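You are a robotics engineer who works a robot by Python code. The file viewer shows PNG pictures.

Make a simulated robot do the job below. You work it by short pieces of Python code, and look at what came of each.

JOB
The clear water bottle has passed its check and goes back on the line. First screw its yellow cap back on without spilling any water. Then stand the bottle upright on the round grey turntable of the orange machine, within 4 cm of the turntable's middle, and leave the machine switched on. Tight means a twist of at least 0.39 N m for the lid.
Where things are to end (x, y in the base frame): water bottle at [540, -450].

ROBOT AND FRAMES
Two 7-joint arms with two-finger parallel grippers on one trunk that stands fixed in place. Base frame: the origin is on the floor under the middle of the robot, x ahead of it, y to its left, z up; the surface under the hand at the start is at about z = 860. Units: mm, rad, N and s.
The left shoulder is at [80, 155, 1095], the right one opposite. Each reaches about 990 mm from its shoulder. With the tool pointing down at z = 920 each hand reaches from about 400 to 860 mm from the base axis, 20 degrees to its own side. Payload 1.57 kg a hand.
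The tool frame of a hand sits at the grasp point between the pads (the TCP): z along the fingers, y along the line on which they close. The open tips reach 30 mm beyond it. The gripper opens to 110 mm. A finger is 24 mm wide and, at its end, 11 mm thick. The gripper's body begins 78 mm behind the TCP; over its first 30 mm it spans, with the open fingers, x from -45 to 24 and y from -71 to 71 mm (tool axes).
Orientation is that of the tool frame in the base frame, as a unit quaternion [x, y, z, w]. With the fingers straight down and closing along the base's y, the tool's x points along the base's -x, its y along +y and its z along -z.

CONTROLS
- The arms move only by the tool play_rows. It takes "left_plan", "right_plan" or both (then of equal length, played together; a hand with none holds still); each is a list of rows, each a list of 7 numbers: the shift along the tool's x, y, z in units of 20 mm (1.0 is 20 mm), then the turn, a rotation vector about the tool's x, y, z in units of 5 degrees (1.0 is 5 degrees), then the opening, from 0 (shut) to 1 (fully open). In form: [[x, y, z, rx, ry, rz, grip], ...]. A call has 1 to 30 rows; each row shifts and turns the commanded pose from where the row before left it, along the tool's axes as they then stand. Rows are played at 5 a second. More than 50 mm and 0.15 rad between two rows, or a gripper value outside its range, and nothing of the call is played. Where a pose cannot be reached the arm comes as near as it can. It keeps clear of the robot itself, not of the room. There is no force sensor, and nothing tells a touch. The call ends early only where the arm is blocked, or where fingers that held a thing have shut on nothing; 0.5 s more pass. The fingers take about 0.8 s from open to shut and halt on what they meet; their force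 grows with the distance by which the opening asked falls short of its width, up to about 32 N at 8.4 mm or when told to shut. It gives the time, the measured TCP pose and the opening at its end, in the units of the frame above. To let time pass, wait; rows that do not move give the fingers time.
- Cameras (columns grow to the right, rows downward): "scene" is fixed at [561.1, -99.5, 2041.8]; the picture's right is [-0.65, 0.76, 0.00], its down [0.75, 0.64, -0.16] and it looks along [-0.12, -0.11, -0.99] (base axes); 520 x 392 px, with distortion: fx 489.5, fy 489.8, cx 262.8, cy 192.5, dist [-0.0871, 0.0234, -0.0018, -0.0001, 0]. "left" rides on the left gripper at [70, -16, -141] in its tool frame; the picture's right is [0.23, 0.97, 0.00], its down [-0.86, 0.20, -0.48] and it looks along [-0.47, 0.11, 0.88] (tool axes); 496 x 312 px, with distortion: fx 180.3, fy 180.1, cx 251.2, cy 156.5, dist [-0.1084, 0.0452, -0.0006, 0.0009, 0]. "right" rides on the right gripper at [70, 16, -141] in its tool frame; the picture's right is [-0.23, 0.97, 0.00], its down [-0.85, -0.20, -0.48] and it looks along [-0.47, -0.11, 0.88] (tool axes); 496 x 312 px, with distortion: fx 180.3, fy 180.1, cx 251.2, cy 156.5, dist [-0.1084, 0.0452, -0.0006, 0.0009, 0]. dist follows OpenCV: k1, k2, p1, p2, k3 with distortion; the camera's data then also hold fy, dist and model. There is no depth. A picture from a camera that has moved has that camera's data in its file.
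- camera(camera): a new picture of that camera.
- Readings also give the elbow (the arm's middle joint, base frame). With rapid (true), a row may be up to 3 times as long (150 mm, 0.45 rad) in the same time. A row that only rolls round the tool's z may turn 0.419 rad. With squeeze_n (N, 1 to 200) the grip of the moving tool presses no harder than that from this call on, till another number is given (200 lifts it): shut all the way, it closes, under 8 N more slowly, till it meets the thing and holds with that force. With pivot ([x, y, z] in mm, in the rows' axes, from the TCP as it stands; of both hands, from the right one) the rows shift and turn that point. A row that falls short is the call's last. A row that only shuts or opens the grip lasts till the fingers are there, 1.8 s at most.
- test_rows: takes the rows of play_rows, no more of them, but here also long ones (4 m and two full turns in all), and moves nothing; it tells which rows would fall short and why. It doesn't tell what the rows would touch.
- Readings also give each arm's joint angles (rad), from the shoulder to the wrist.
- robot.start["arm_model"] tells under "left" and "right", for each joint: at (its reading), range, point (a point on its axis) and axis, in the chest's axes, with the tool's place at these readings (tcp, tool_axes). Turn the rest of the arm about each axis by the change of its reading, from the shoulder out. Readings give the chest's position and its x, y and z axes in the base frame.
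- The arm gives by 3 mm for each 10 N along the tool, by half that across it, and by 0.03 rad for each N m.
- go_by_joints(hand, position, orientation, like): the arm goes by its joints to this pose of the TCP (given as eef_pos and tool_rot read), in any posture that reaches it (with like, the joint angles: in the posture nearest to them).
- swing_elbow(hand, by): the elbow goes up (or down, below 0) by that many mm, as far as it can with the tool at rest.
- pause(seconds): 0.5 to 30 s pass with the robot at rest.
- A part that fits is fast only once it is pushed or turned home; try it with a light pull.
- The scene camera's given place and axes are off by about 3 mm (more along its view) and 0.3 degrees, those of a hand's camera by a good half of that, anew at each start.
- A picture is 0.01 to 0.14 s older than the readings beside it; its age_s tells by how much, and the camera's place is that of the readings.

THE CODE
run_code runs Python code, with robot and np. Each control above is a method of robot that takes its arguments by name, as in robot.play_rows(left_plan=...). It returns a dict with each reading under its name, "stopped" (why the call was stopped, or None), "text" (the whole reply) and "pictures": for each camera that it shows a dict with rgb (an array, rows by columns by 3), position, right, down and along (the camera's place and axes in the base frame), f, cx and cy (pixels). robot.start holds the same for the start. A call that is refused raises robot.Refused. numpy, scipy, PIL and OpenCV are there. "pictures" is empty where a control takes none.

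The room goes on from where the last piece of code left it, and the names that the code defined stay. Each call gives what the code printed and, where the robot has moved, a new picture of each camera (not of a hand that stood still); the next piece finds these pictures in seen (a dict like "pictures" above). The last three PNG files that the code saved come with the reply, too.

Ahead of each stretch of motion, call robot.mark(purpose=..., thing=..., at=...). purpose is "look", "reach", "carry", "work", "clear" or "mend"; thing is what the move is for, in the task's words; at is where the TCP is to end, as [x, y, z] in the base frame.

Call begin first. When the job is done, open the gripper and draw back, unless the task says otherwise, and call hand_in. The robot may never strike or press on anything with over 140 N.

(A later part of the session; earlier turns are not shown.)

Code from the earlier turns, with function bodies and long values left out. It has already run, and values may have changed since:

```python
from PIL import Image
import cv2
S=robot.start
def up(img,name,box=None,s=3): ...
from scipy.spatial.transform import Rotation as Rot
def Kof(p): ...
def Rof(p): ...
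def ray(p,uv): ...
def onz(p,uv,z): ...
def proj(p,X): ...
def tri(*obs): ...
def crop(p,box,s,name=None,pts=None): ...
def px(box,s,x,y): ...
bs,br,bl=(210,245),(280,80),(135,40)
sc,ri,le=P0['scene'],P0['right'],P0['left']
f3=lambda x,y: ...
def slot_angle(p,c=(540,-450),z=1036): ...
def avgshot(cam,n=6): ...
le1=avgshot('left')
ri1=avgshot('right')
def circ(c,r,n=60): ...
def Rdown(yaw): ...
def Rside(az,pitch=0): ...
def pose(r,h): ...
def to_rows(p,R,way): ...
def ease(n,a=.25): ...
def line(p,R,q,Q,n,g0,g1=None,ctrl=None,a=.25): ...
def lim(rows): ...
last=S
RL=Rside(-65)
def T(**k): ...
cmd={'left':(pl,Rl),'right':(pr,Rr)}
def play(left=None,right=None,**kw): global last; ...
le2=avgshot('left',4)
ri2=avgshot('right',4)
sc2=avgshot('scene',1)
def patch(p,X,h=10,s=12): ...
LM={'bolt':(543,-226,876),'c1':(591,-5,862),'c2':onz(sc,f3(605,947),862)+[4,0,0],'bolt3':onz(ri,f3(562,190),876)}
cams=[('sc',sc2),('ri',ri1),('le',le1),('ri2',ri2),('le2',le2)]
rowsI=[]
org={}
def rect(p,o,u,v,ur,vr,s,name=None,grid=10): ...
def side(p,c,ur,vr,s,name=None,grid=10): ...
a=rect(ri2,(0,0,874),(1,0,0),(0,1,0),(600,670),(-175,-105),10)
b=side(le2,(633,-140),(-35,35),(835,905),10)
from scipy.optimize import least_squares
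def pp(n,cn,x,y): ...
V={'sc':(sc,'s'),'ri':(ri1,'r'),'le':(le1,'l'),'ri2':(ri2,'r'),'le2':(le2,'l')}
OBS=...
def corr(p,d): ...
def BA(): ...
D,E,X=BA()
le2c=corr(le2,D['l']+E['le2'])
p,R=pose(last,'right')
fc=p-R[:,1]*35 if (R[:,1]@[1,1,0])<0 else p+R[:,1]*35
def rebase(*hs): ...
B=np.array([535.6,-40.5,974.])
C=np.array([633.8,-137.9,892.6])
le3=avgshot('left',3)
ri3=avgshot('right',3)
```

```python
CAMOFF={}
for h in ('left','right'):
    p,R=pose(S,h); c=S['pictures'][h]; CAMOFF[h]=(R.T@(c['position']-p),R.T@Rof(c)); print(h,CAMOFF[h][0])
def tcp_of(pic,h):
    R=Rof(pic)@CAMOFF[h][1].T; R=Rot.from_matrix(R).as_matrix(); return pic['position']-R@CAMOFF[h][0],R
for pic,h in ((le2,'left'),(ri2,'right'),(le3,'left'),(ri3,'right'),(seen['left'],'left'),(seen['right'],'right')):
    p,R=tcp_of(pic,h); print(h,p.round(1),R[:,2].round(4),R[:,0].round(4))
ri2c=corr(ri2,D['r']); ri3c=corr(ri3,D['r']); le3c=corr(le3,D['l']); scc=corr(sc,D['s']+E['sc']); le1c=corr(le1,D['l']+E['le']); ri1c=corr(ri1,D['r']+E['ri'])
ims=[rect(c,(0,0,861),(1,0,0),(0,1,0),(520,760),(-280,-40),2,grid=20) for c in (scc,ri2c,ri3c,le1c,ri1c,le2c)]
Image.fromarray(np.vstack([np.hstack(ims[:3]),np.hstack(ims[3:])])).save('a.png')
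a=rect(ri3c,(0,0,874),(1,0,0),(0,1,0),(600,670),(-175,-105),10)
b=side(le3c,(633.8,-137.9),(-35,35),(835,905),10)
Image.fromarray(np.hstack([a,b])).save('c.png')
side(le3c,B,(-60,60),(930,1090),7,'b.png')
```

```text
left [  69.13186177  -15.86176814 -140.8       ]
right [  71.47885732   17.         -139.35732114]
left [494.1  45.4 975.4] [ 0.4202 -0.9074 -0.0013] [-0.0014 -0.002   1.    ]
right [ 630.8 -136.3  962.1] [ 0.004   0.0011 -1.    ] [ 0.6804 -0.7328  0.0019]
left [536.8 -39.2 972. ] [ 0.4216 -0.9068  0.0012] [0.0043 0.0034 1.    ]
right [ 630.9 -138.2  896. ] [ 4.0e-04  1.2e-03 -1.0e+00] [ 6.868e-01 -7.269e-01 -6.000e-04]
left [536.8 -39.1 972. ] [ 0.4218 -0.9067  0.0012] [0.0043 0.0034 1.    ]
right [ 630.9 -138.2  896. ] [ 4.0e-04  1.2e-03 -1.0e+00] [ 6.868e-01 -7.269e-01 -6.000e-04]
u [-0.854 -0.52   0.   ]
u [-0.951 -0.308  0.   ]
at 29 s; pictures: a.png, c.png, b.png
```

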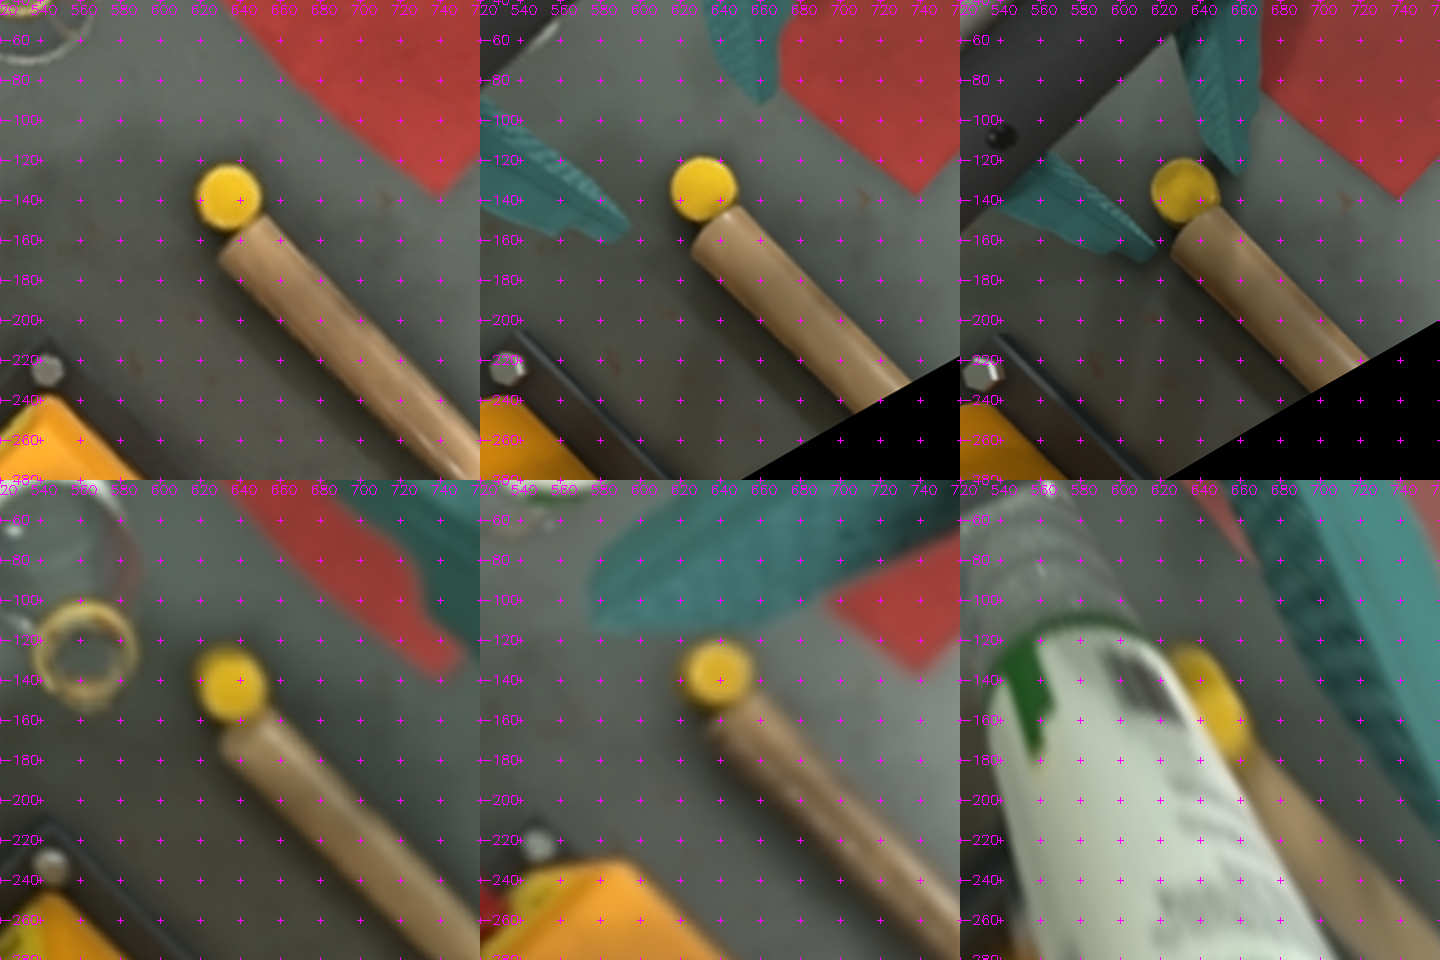

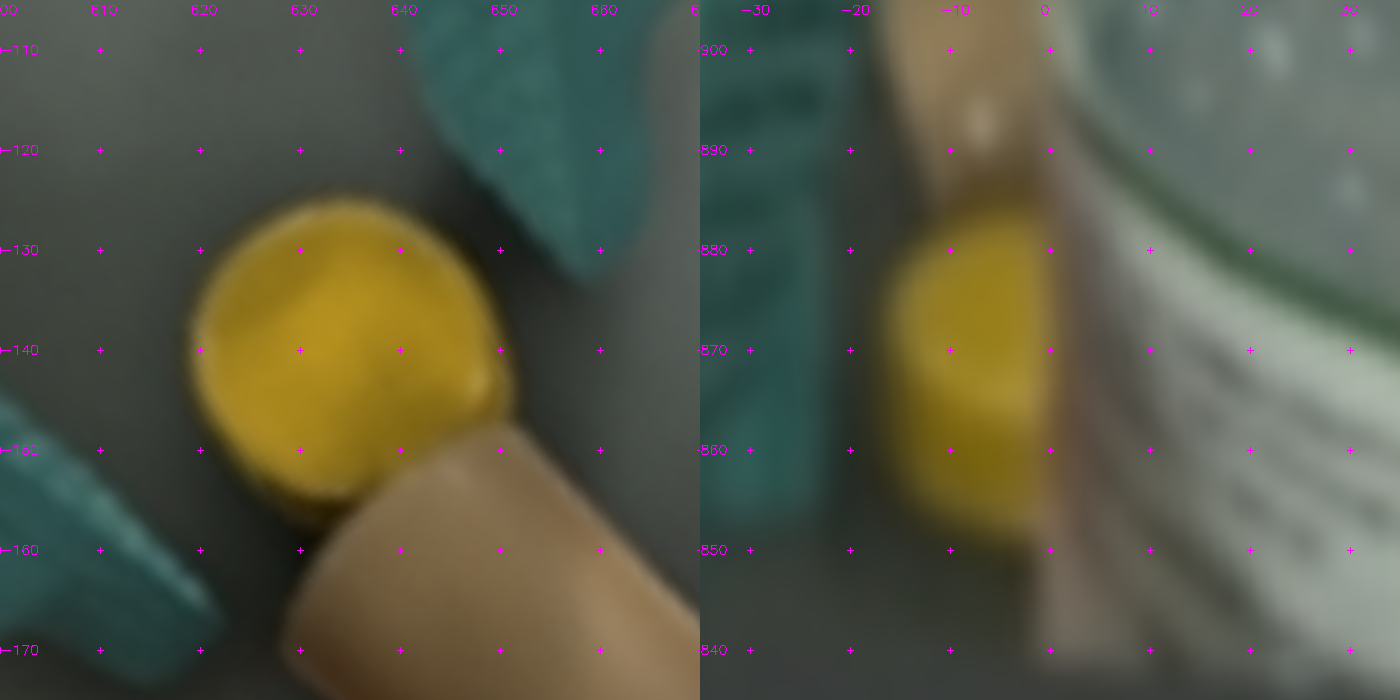

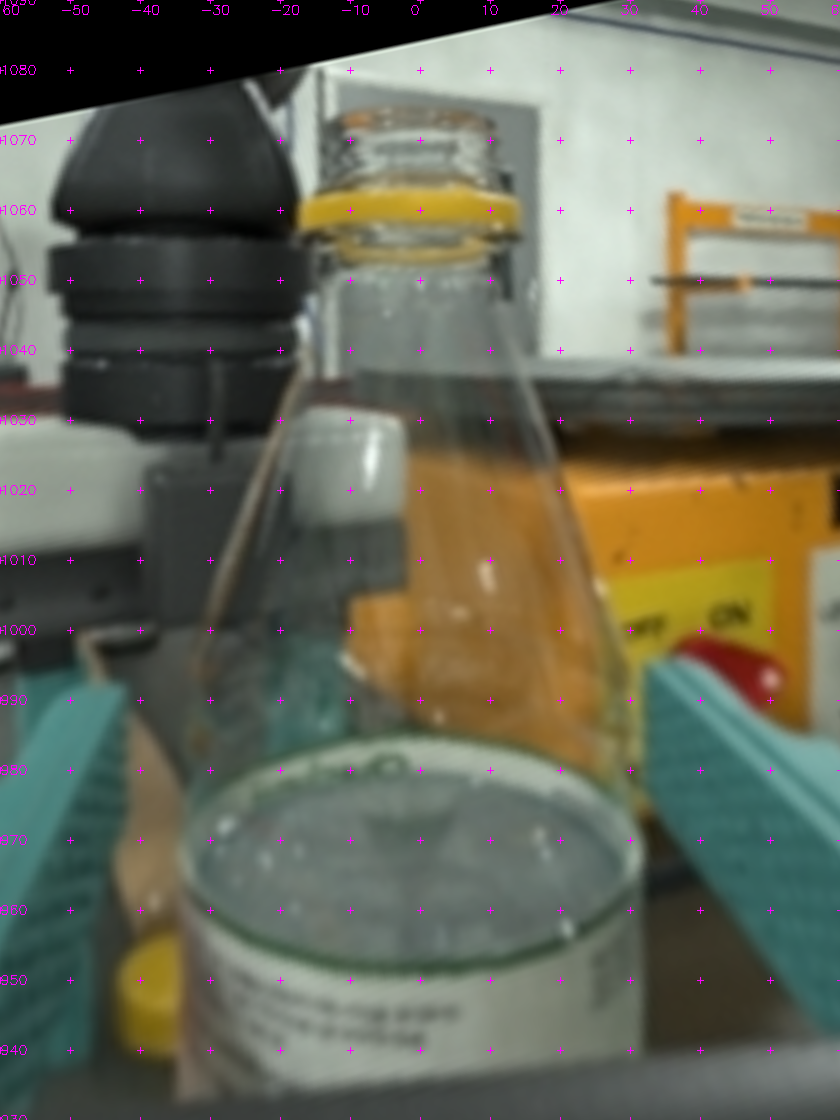

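```python
CAMOFF['left']=(np.array([70,-16,-141.]),CAMOFF['left'][1]); CAMOFF['right']=(np.array([70,16,-141.]),CAMOFF['right'][1])
p,R=cmd['right']; q=p+R@np.array([2.2,-.7,.7])
robot.mark(purpose='reach',thing='yellow cap (right hand) and water bottle (left hand)',at=q.round(0).tolist())
r=play([(*cmd['left'],g) for g in (.7,.55,0,0,0,0)],[(q,R,g) for g in (.42,.33,0,0,0,0)],squeeze_n=16)
le4=avgshot('left',3); ri4=avgshot('right',3)
print(tcp_of(le4,'left')[0],tcp_of(ri4,'right')[0])
def toolcam(pic,h):
    q=dict(pic); q['position']=CAMOFF[h][0]; q['right'],q['down'],q['along']=CAMOFF[h][1].T; return corr(q,D[h[0]])
a=rect(toolcam(ri4,'right'),(0,0,19),(0,1,0),(1,0,0),(-35,35),(-35,35),10)
b=side(corr(le4,D['l']),(633.8,-137.9),(-35,35),(835,905),10)
Image.fromarray(np.hstack([a,b])).save('c.png')
side(corr(le4,D['l']),B,(-60,60),(930,1090),7,'b.png')
```

```text
t 32.3 stopped None
left [535.3 -40.6 972.3] err [-0.3 -0.1 -1.7] rot err(deg) [0.06 0.25 0.07] gap 60.9 q [0.276, 0.848, 0.166, 2.314, 1.857, 1.311, -0.119] elbow [388.0, 270.7, 1311.2]
right [ 635.2 -139.6  892.2] err [-0.6 -0.6  0.3] rot err(deg) [-0.26 -0.01  0.33] gap 30.9 q [0.152, 0.737, 0.276, 1.677, -0.489, 0.817, -1.92] elbow [366.8, -230.4, 1351.8]
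[536.92549257 -39.86363963 971.85513487] [ 632.73633861 -138.59786484  892.87329894]
u [-0.854 -0.521  0.   ]
u [-0.951 -0.309  0.   ]
at 34 s; pictures: scene, right, left, c.png, b.png
```

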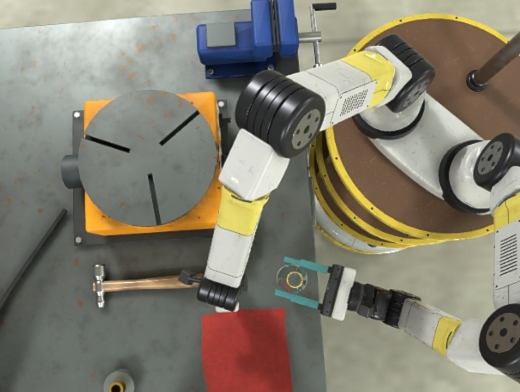

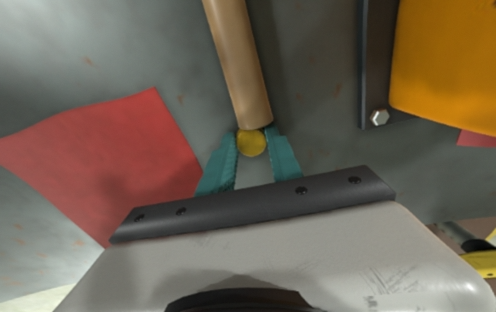

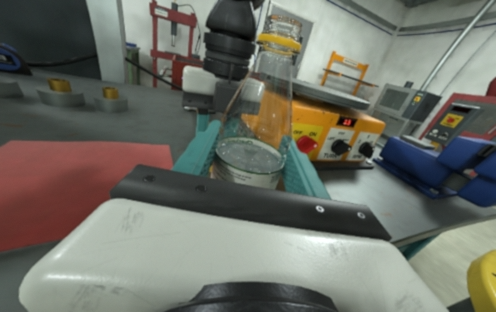

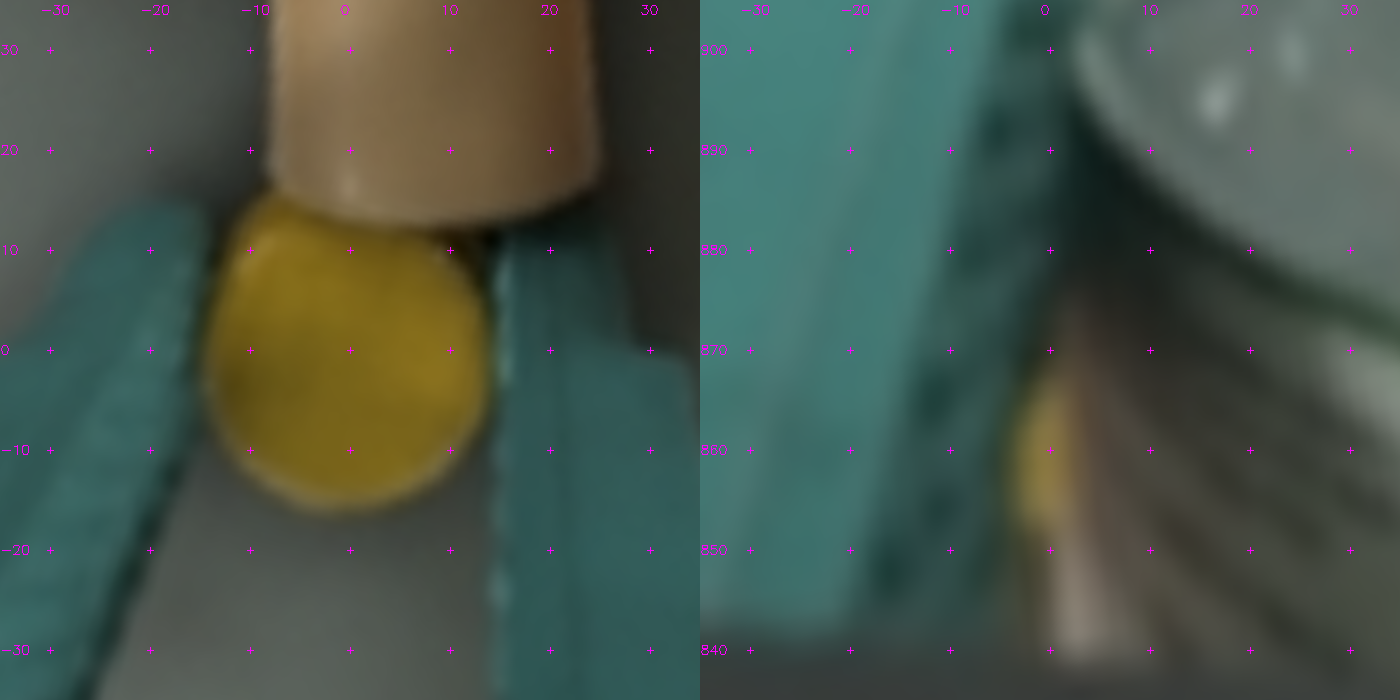

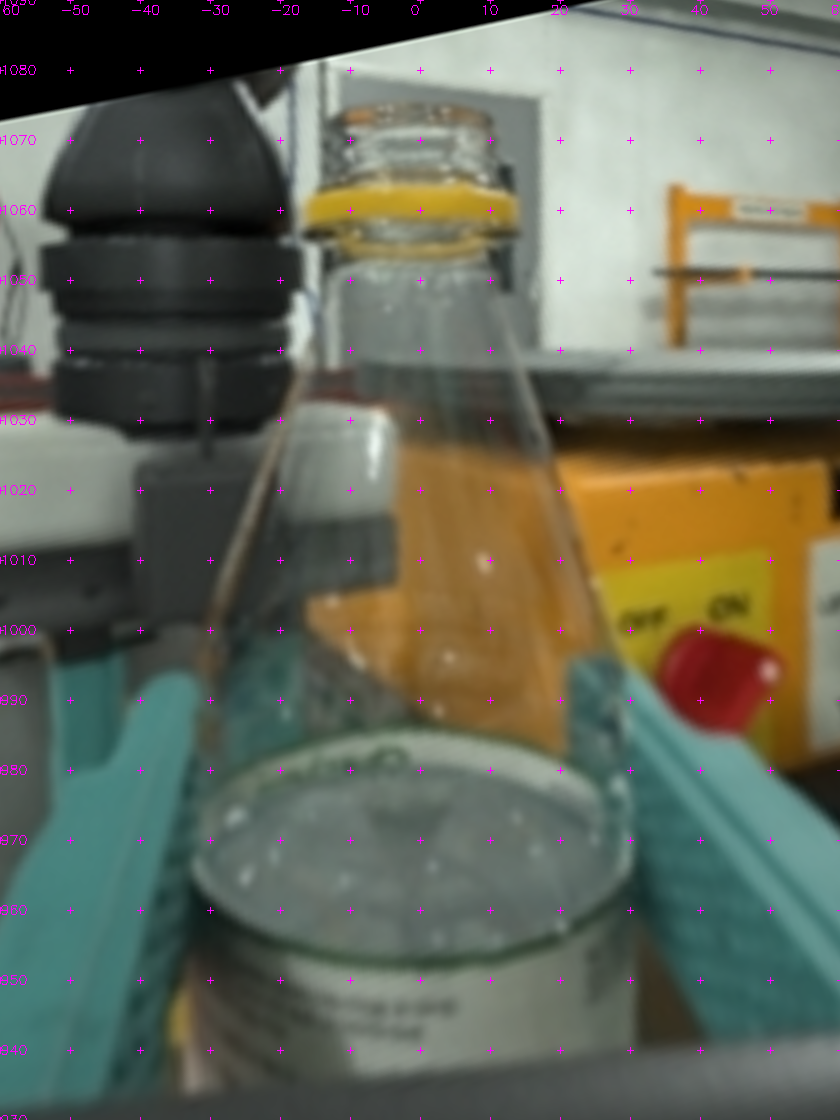

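```python
cmd['right']=(cmd['right'][0]+[-1.3,0,.7],cmd['right'][1])
p,R=cmd['right']; H=np.array([537.2,-40.2,1110.])
w=line(p,R,H,Rdown(178),20,0,ctrl=[p+[-8,8,130],(625,-130,1200),(537.2,-40.2,1185)],a=.3)
for q,Q,g in w: print(q.round(0),round(np.linalg.norm(q[:2]-B[:2])))
rows=to_rows(p,R,w); print(lim(rows)); t=T(right_plan=rows); print(t)
ok=all(q[2]>1108 or np.linalg.norm(q[:2]-B[:2])>85 for q,Q,g in w)
if ok and t.startswith('every'):
    robot.mark(purpose='carry',thing='yellow cap',at=[537,-40,1096])
    r=play(right=w)
    le5=avgshot('left',3); ri5=avgshot('right',3)
    print(tcp_of(le5,'left')[0],tcp_of(ri5,'right')[0])
    rect(toolcam(ri5,'right'),(0,0,18),(0,1,0),(1,0,0),(-40,40),(-30,70),10,'a.png')
    side(corr(le5,D['l']),B,(-40,40),(1040,1095),14,'b.png')
```

```text
[ 634. -139.  896.] 139
[ 634. -138.  905.] 139
[ 633. -137.  921.] 137
[ 632. -136.  944.] 135
[ 630. -134.  973.] 133
[ 626. -131. 1008.] 128
[ 622. -126. 1044.] 121
[ 615. -120. 1077.] 113
[ 608. -112. 1105.] 102
[ 599. -103. 1127.] 89
[ 588.  -92. 1143.] 74
[ 577.  -81. 1153.] 58
[ 566.  -69. 1156.] 42
[ 555.  -58. 1153.] 27
[ 547.  -50. 1145.] 15
[ 541.  -44. 1135.] 7
[ 539.  -42. 1125.] 3
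[ 537.  -40. 1117.] 2
[ 537.  -40. 1112.] 2
[ 537.  -40. 1110.] 2
(np.float64(36.7), np.float64(0.056))
every row is in reach
t 40.2 stopped None
left [535.2 -40.4 972.3] err [-0.4  0.1 -1.7] rot err(deg) [0.04 0.36 0.18] gap 60.9 q [0.276, 0.848, 0.166, 2.314, 1.857, 1.309, -0.115] elbow [388.0, 270.7, 1311.2]
right [ 536.6  -41.8 1109.4] err [-0.6 -1.6 -0.6] rot err(deg) [-0.34  0.24  0.4 ] gap 30.9 q [0.147, 0.351, 0.604, 1.745, -0.372, 1.203, -2.527] elbow [246.1, -214.8, 1447.6]
[536.82649207 -39.66055183 971.88604983] [ 536.2231022   -39.93259446 1109.11374289]
u [-0.951 -0.309  0.   ]
at 42 s; pictures: scene, right, a.png, b.png
```

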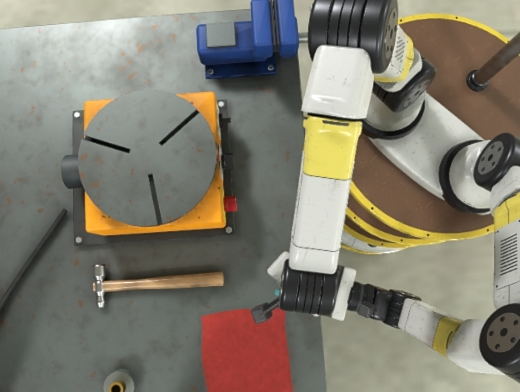

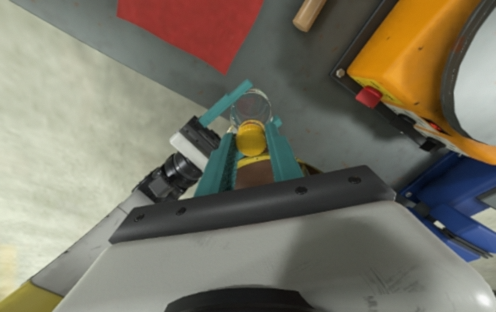

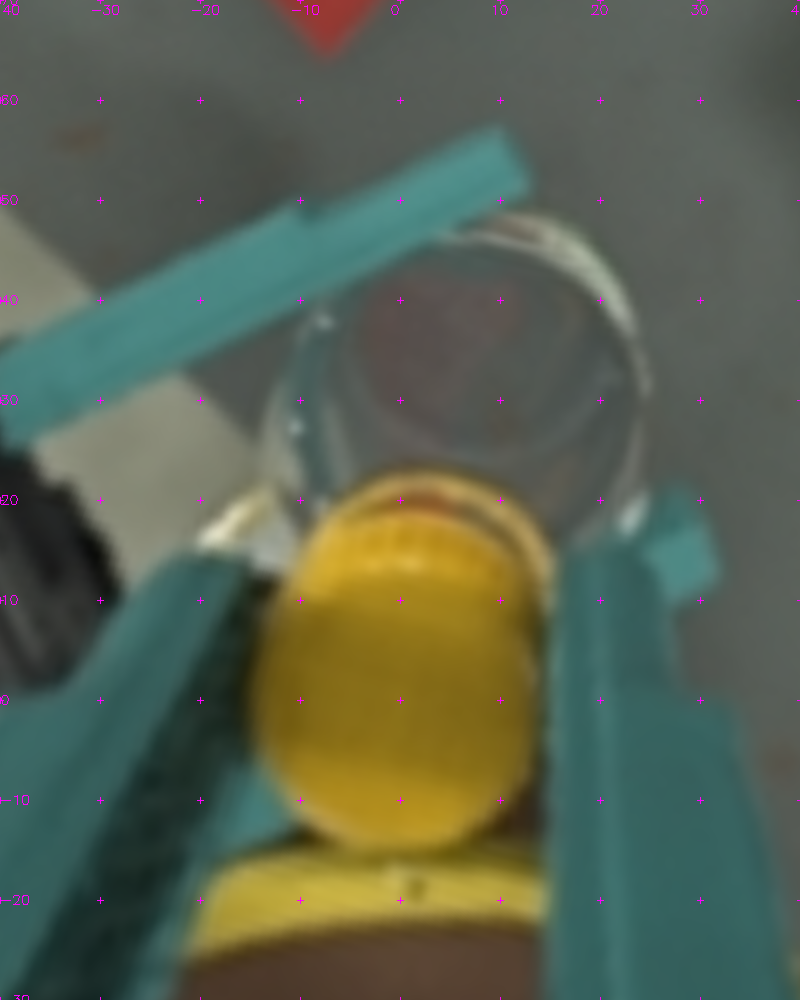

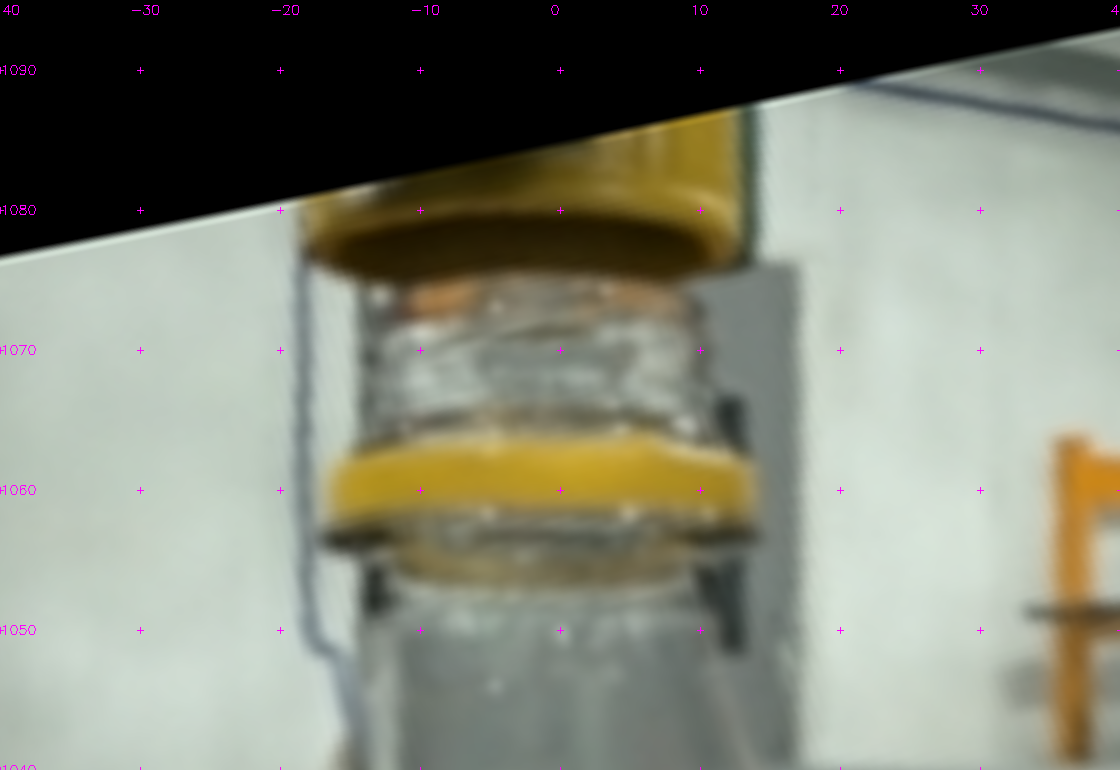

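```python
p,R=cmd['right']; q=p+[-1.1,-.3,-12.5]
robot.mark(purpose='carry',thing='yellow cap',at=q.round(0).tolist())
r=play(right=line(p,R,q,R,6,0,ctrl=[p+[-1.1,-.3,-2]]))
def look(tag=''):
    global leN,riN
    leN=avgshot('left',2); riN=avgshot('right',2)
    pL,RLm=tcp_of(leN,'left'); pR,RRm=tcp_of(riN,'right')
    print('cam tcp',pL.round(1),pR.round(1),'rot err',Rot.from_matrix(RLm@cmd['left'][1].T).as_rotvec(degrees=True).round(2),Rot.from_matrix(RRm@cmd['right'][1].T).as_rotvec(degrees=True).round(2))
    rect(toolcam(riN,'right'),(0,0,18),(0,1,0),(1,0,0),(-40,40),(-30,60),8,'a.png')
    fx=dict(corr(le5,D['l'])); fx['rgb']=leN['rgb']
    side(fx,B,(-40,40),(1040,1095),14,'b.png'); side(fx,B,(-60,60),(930,1090),6,'c.png')
    return leN,riN
le6,ri6=look()
```

```text
t 43.5 stopped None
left [534.4 -39.6 972.2] err [-1.2  0.9 -1.8] rot err(deg) [0.13 0.2  0.  ] gap 60.9 q [0.276, 0.848, 0.164, 2.314, 1.857, 1.309, -0.115] elbow [388.0, 270.7, 1311.2]
right [ 534.4  -39.9 1098.8] err [-1.7  0.6  1.3] rot err(deg) [-0.34  0.12  0.4 ] gap 30.9 q [0.145, 0.356, 0.6, 1.77, -0.38, 1.173, -2.515] elbow [246.9, -212.6, 1446.4]
cam tcp [536.8 -39.4 972. ] [ 535.8  -38.8 1099.7] rot err [ 0.02  0.23 -0.01] [-0.43  0.05  0.52]
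u [-0.951 -0.309  0.   ]
u [-0.951 -0.309  0.   ]
at 44 s; pictures: scene, right, a.png, b.png, c.png
```

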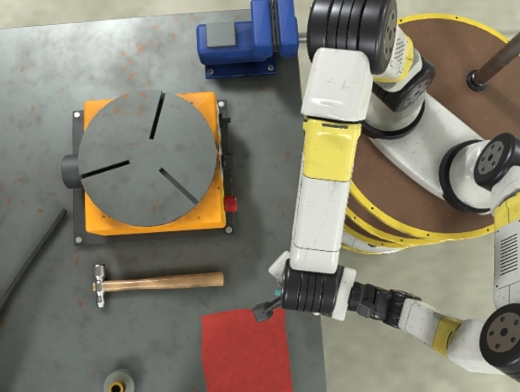

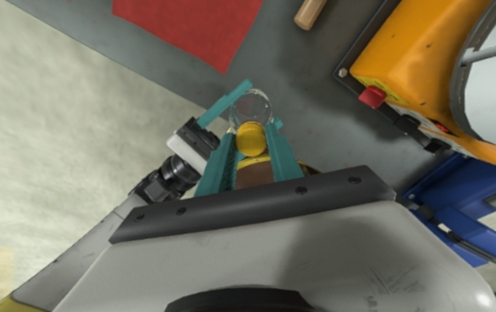

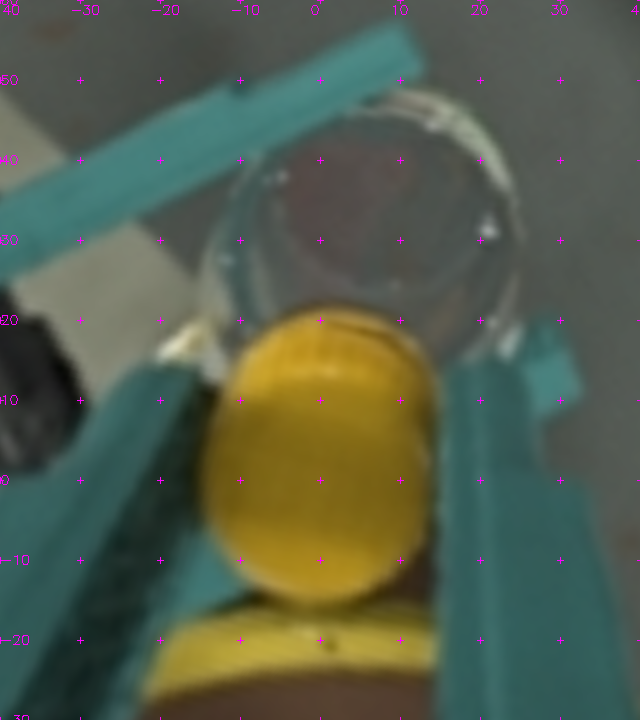

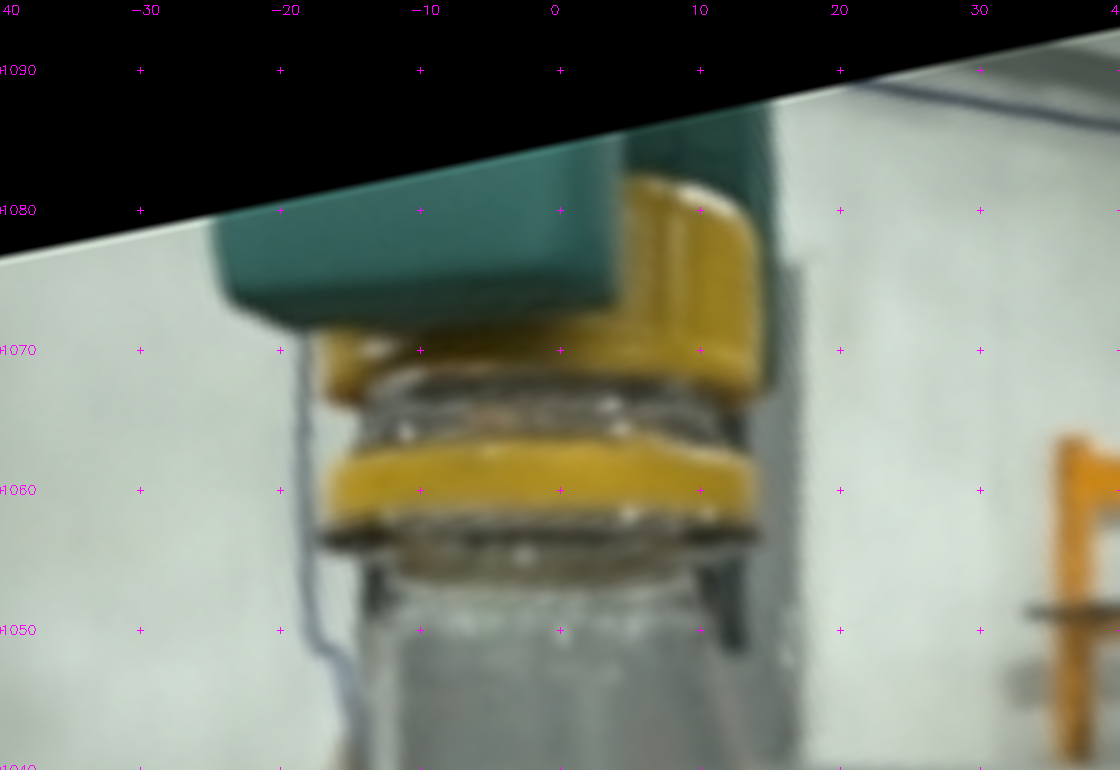

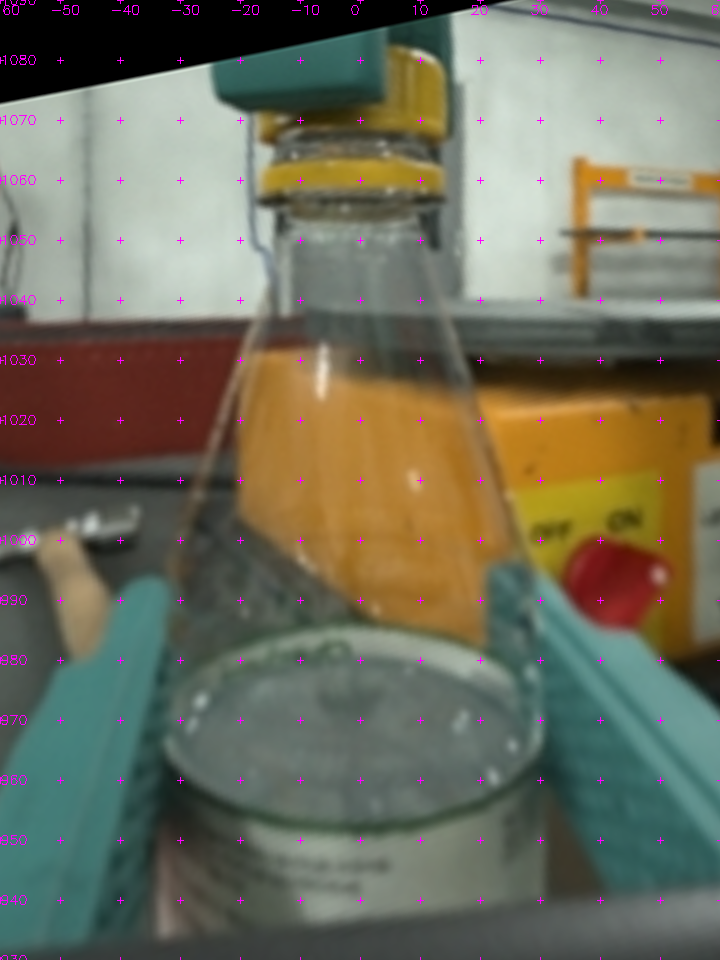

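```python
def roll(deg,n,dz,g0=0,g1=None,a=.15):
    p,R=cmd['right']; g1=g0 if g1 is None else g1
    return [(p+R[:,2]*dz*s,R@Rot.from_euler('z',deg*s,degrees=True).as_matrix(),g0+(g1-g0)*s) for s in ease(n,a)]
w=roll(305,22,2.6); t=T(right_plan=to_rows(*cmd['right'],w)); print(t)
robot.mark(purpose='work',thing='yellow cap',at=w[-1][0].round(0).tolist())
try:
    r=play(right=w,squeeze_n=28)
    le7,ri7=look()
except robot.Refused as e: print('refused',e)
```

```text
every row is in reach
t 51.3 stopped None
left [535.  -41.  974.1] err [-0.6 -0.5  0.1] rot err(deg) [-0.29 -0.01 -1.05] gap 60.3 q [0.276, 0.853, 0.164, 2.297, 1.833, 1.311, -0.101] elbow [390.0, 273.1, 1310.6]
right [ 535.9  -40.5 1095.8] err [-0.2  0.   0.9] rot err(deg) [-0.26  0.51  1.16] gap 30.9 q [-0.583, 0.325, -0.321, 1.773, -0.061, 1.11, 2.503] elbow [218.1, -134.4, 1462.8]
cam tcp [535.9 -39.  971.7] [ 534.5  -39.4 1095.8] rot err [-0.19  0.04 -1.05] [-0.24  0.51  1.11]
u [-0.951 -0.309  0.   ]
u [-0.951 -0.309  0.   ]
at 52 s; pictures: scene, right, left, a.png, b.png, c.png
```

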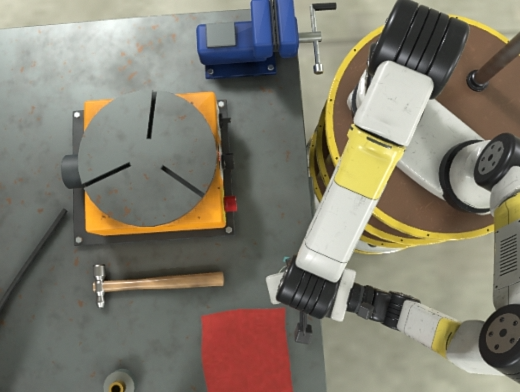

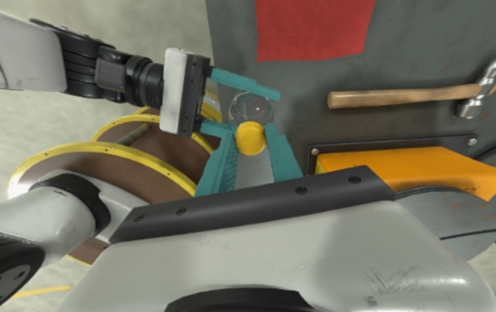

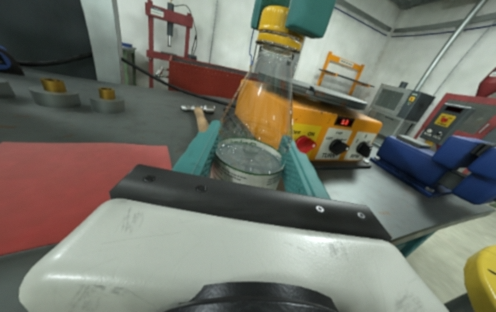

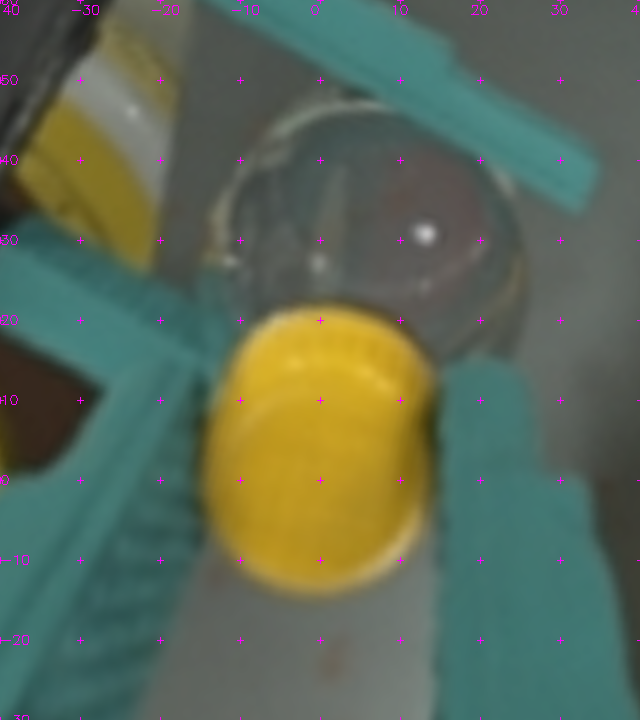

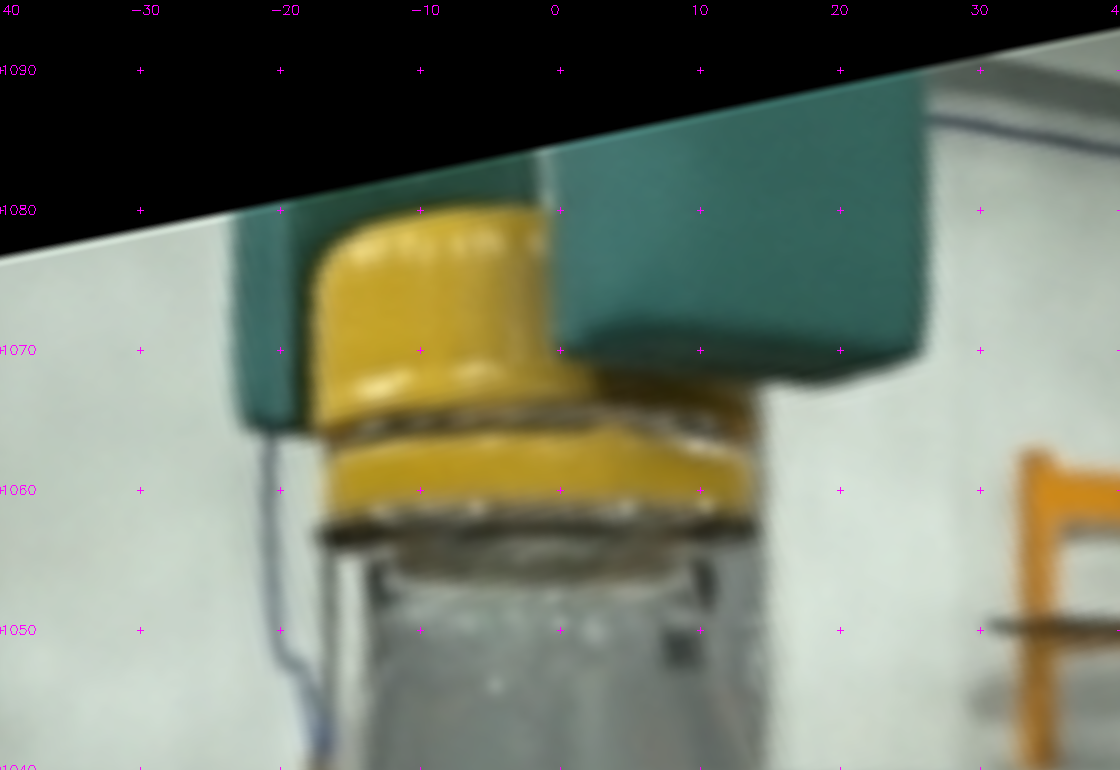

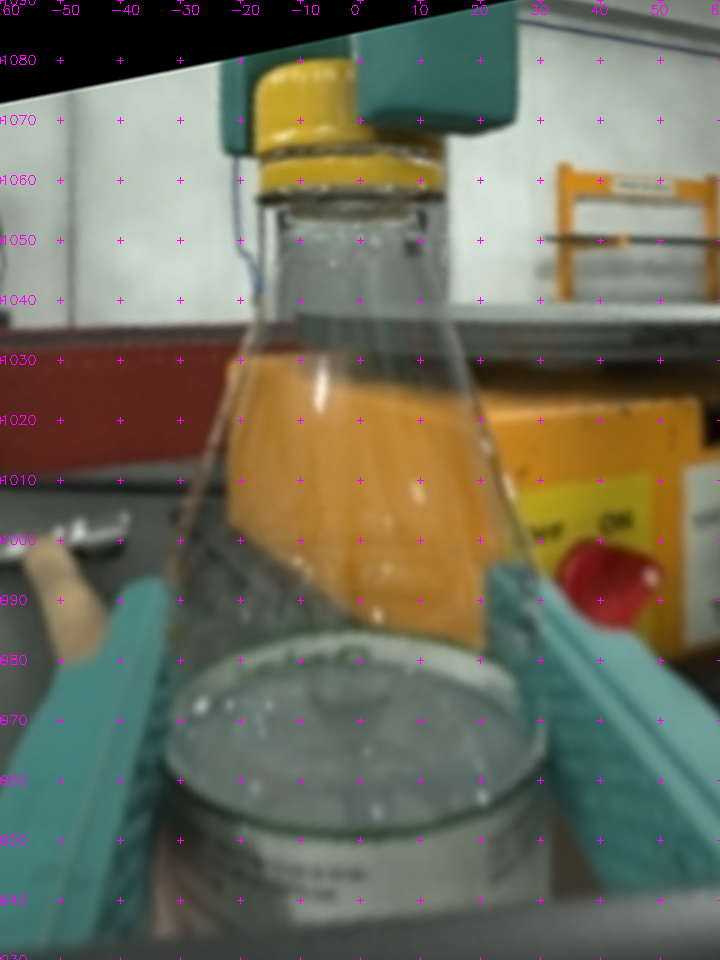

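```python
robot.mark(purpose='work',thing='yellow cap',at=cmd['right'][0].round(0).tolist())
r=play(left=[(*cmd['left'],0)],squeeze_n=22)
r=play(right=roll(22,5,0.1,a=.25),squeeze_n=32)
le8,ri8=look()
```

```text
t 53.2 stopped None
left [535.1 -41.2 974.2] err [-0.5 -0.7  0.2] rot err(deg) [-0.21  0.13 -0.69] gap 60.3 q [0.276, 0.852, 0.166, 2.302, 1.841, 1.311, -0.105] elbow [389.5, 273.1, 1307.4]
right [ 536.2  -40.7 1095.8] err [ 0.1 -0.2  0.9] rot err(deg) [-0.46  0.41  1.1 ] gap 30.4 q [-0.586, 0.325, -0.321, 1.775, -0.065, 1.108, 2.506] elbow [218.1, -134.4, 1462.8]
t 54.6 stopped None
left [534.3 -40.6 972.3] err [-1.3 -0.1 -1.7] rot err(deg) [-0.21  0.13 -1.28] gap 60.0 q [0.276, 0.852, 0.164, 2.299, 1.829, 1.309, -0.099] elbow [389.5, 273.1, 1307.4]
right [ 536.   -40.  1095.6] err [-0.1  0.5  0.8] rot err(deg) [-0.14  0.08  1.63] gap 30.9 q [-0.641, 0.328, -0.391, 1.778, -0.037, 1.101, 2.857] elbow [217.4, -130.6, 1466.1]
cam tcp [536.7 -39.9 972.8] [ 534.   -38.5 1095.8] rot err [-0.2   0.14 -1.22] [-0.18  0.12  1.63]
u [-0.951 -0.309  0.   ]
u [-0.951 -0.309  0.   ]
at 56 s; pictures: scene, right, left, a.png, b.png, c.png
```

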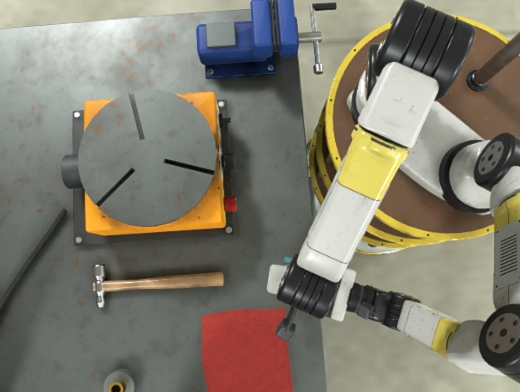

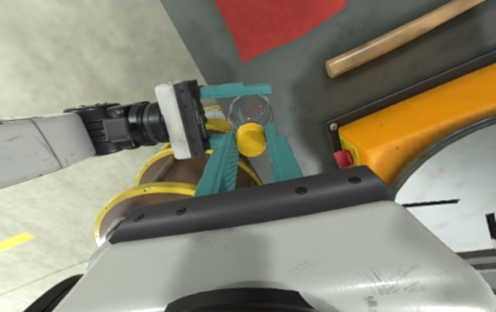

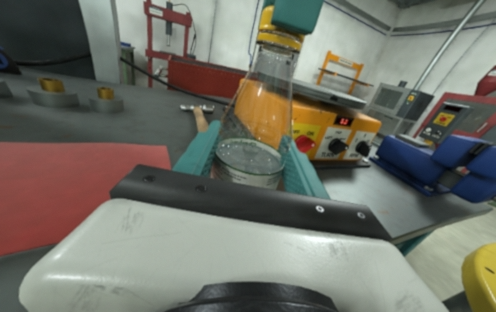

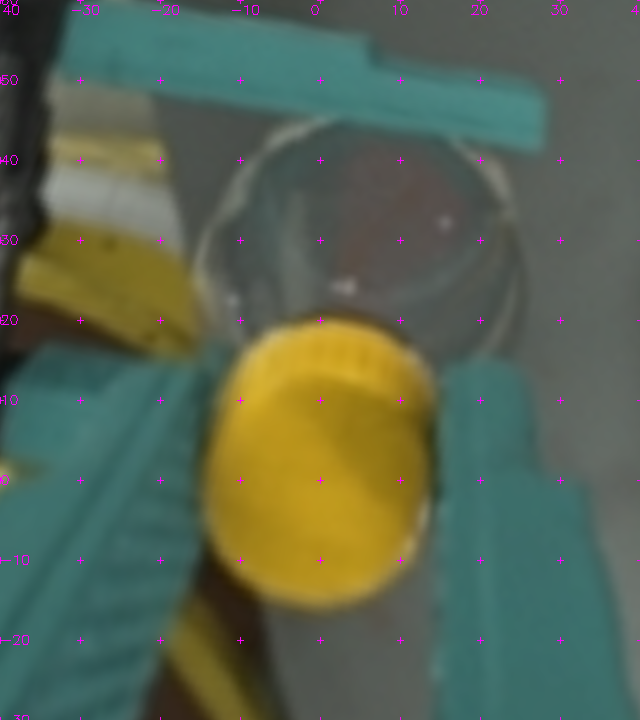

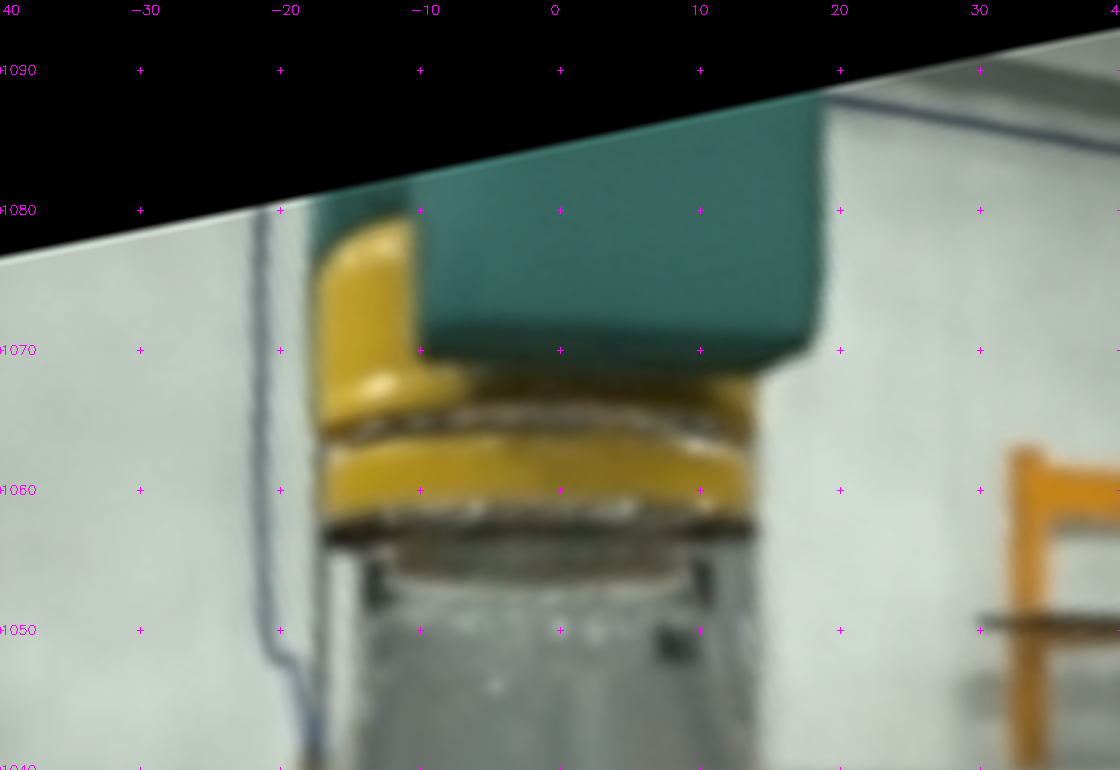

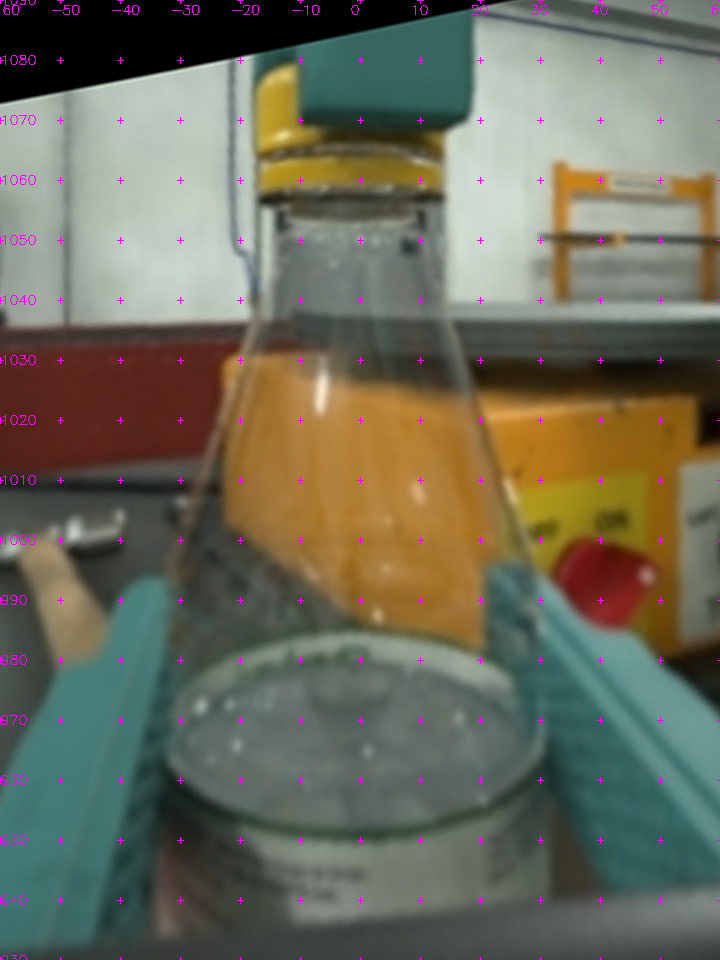

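```python
scn=corr(sc2,D['s']+E['sc'])
ims=[rect(c,(0,0,1025),(1,0,0),(0,1,0),(370,710),(-620,-280),2,grid=50) for c in (scn,ri1c,corr(ri5,D['r']),corr(ri8,D['r']))]
for a in ims:
    for q in circ((541,-447,1025),149,48): cv2.circle(a,(int((q[0]-370)*2),int((-280-q[1])*2)),1,(0,255,0),-1)
Image.fromarray(np.vstack([np.hstack(ims[:2]),np.hstack(ims[2:])])).save('a.png')
Image.fromarray(np.vstack([side(corr(c,D['l']),(540,-448),(-170,170),(990,1060),4) for c in (le2,le3,le5,le8)])).save('b.png')
```

```text
u [-0.99  -0.144  0.   ]
u [-0.996 -0.089  0.   ]
u [-0.996 -0.089  0.   ]
u [-0.996 -0.084  0.   ]
at 56 s; pictures: a.png, b.png
```

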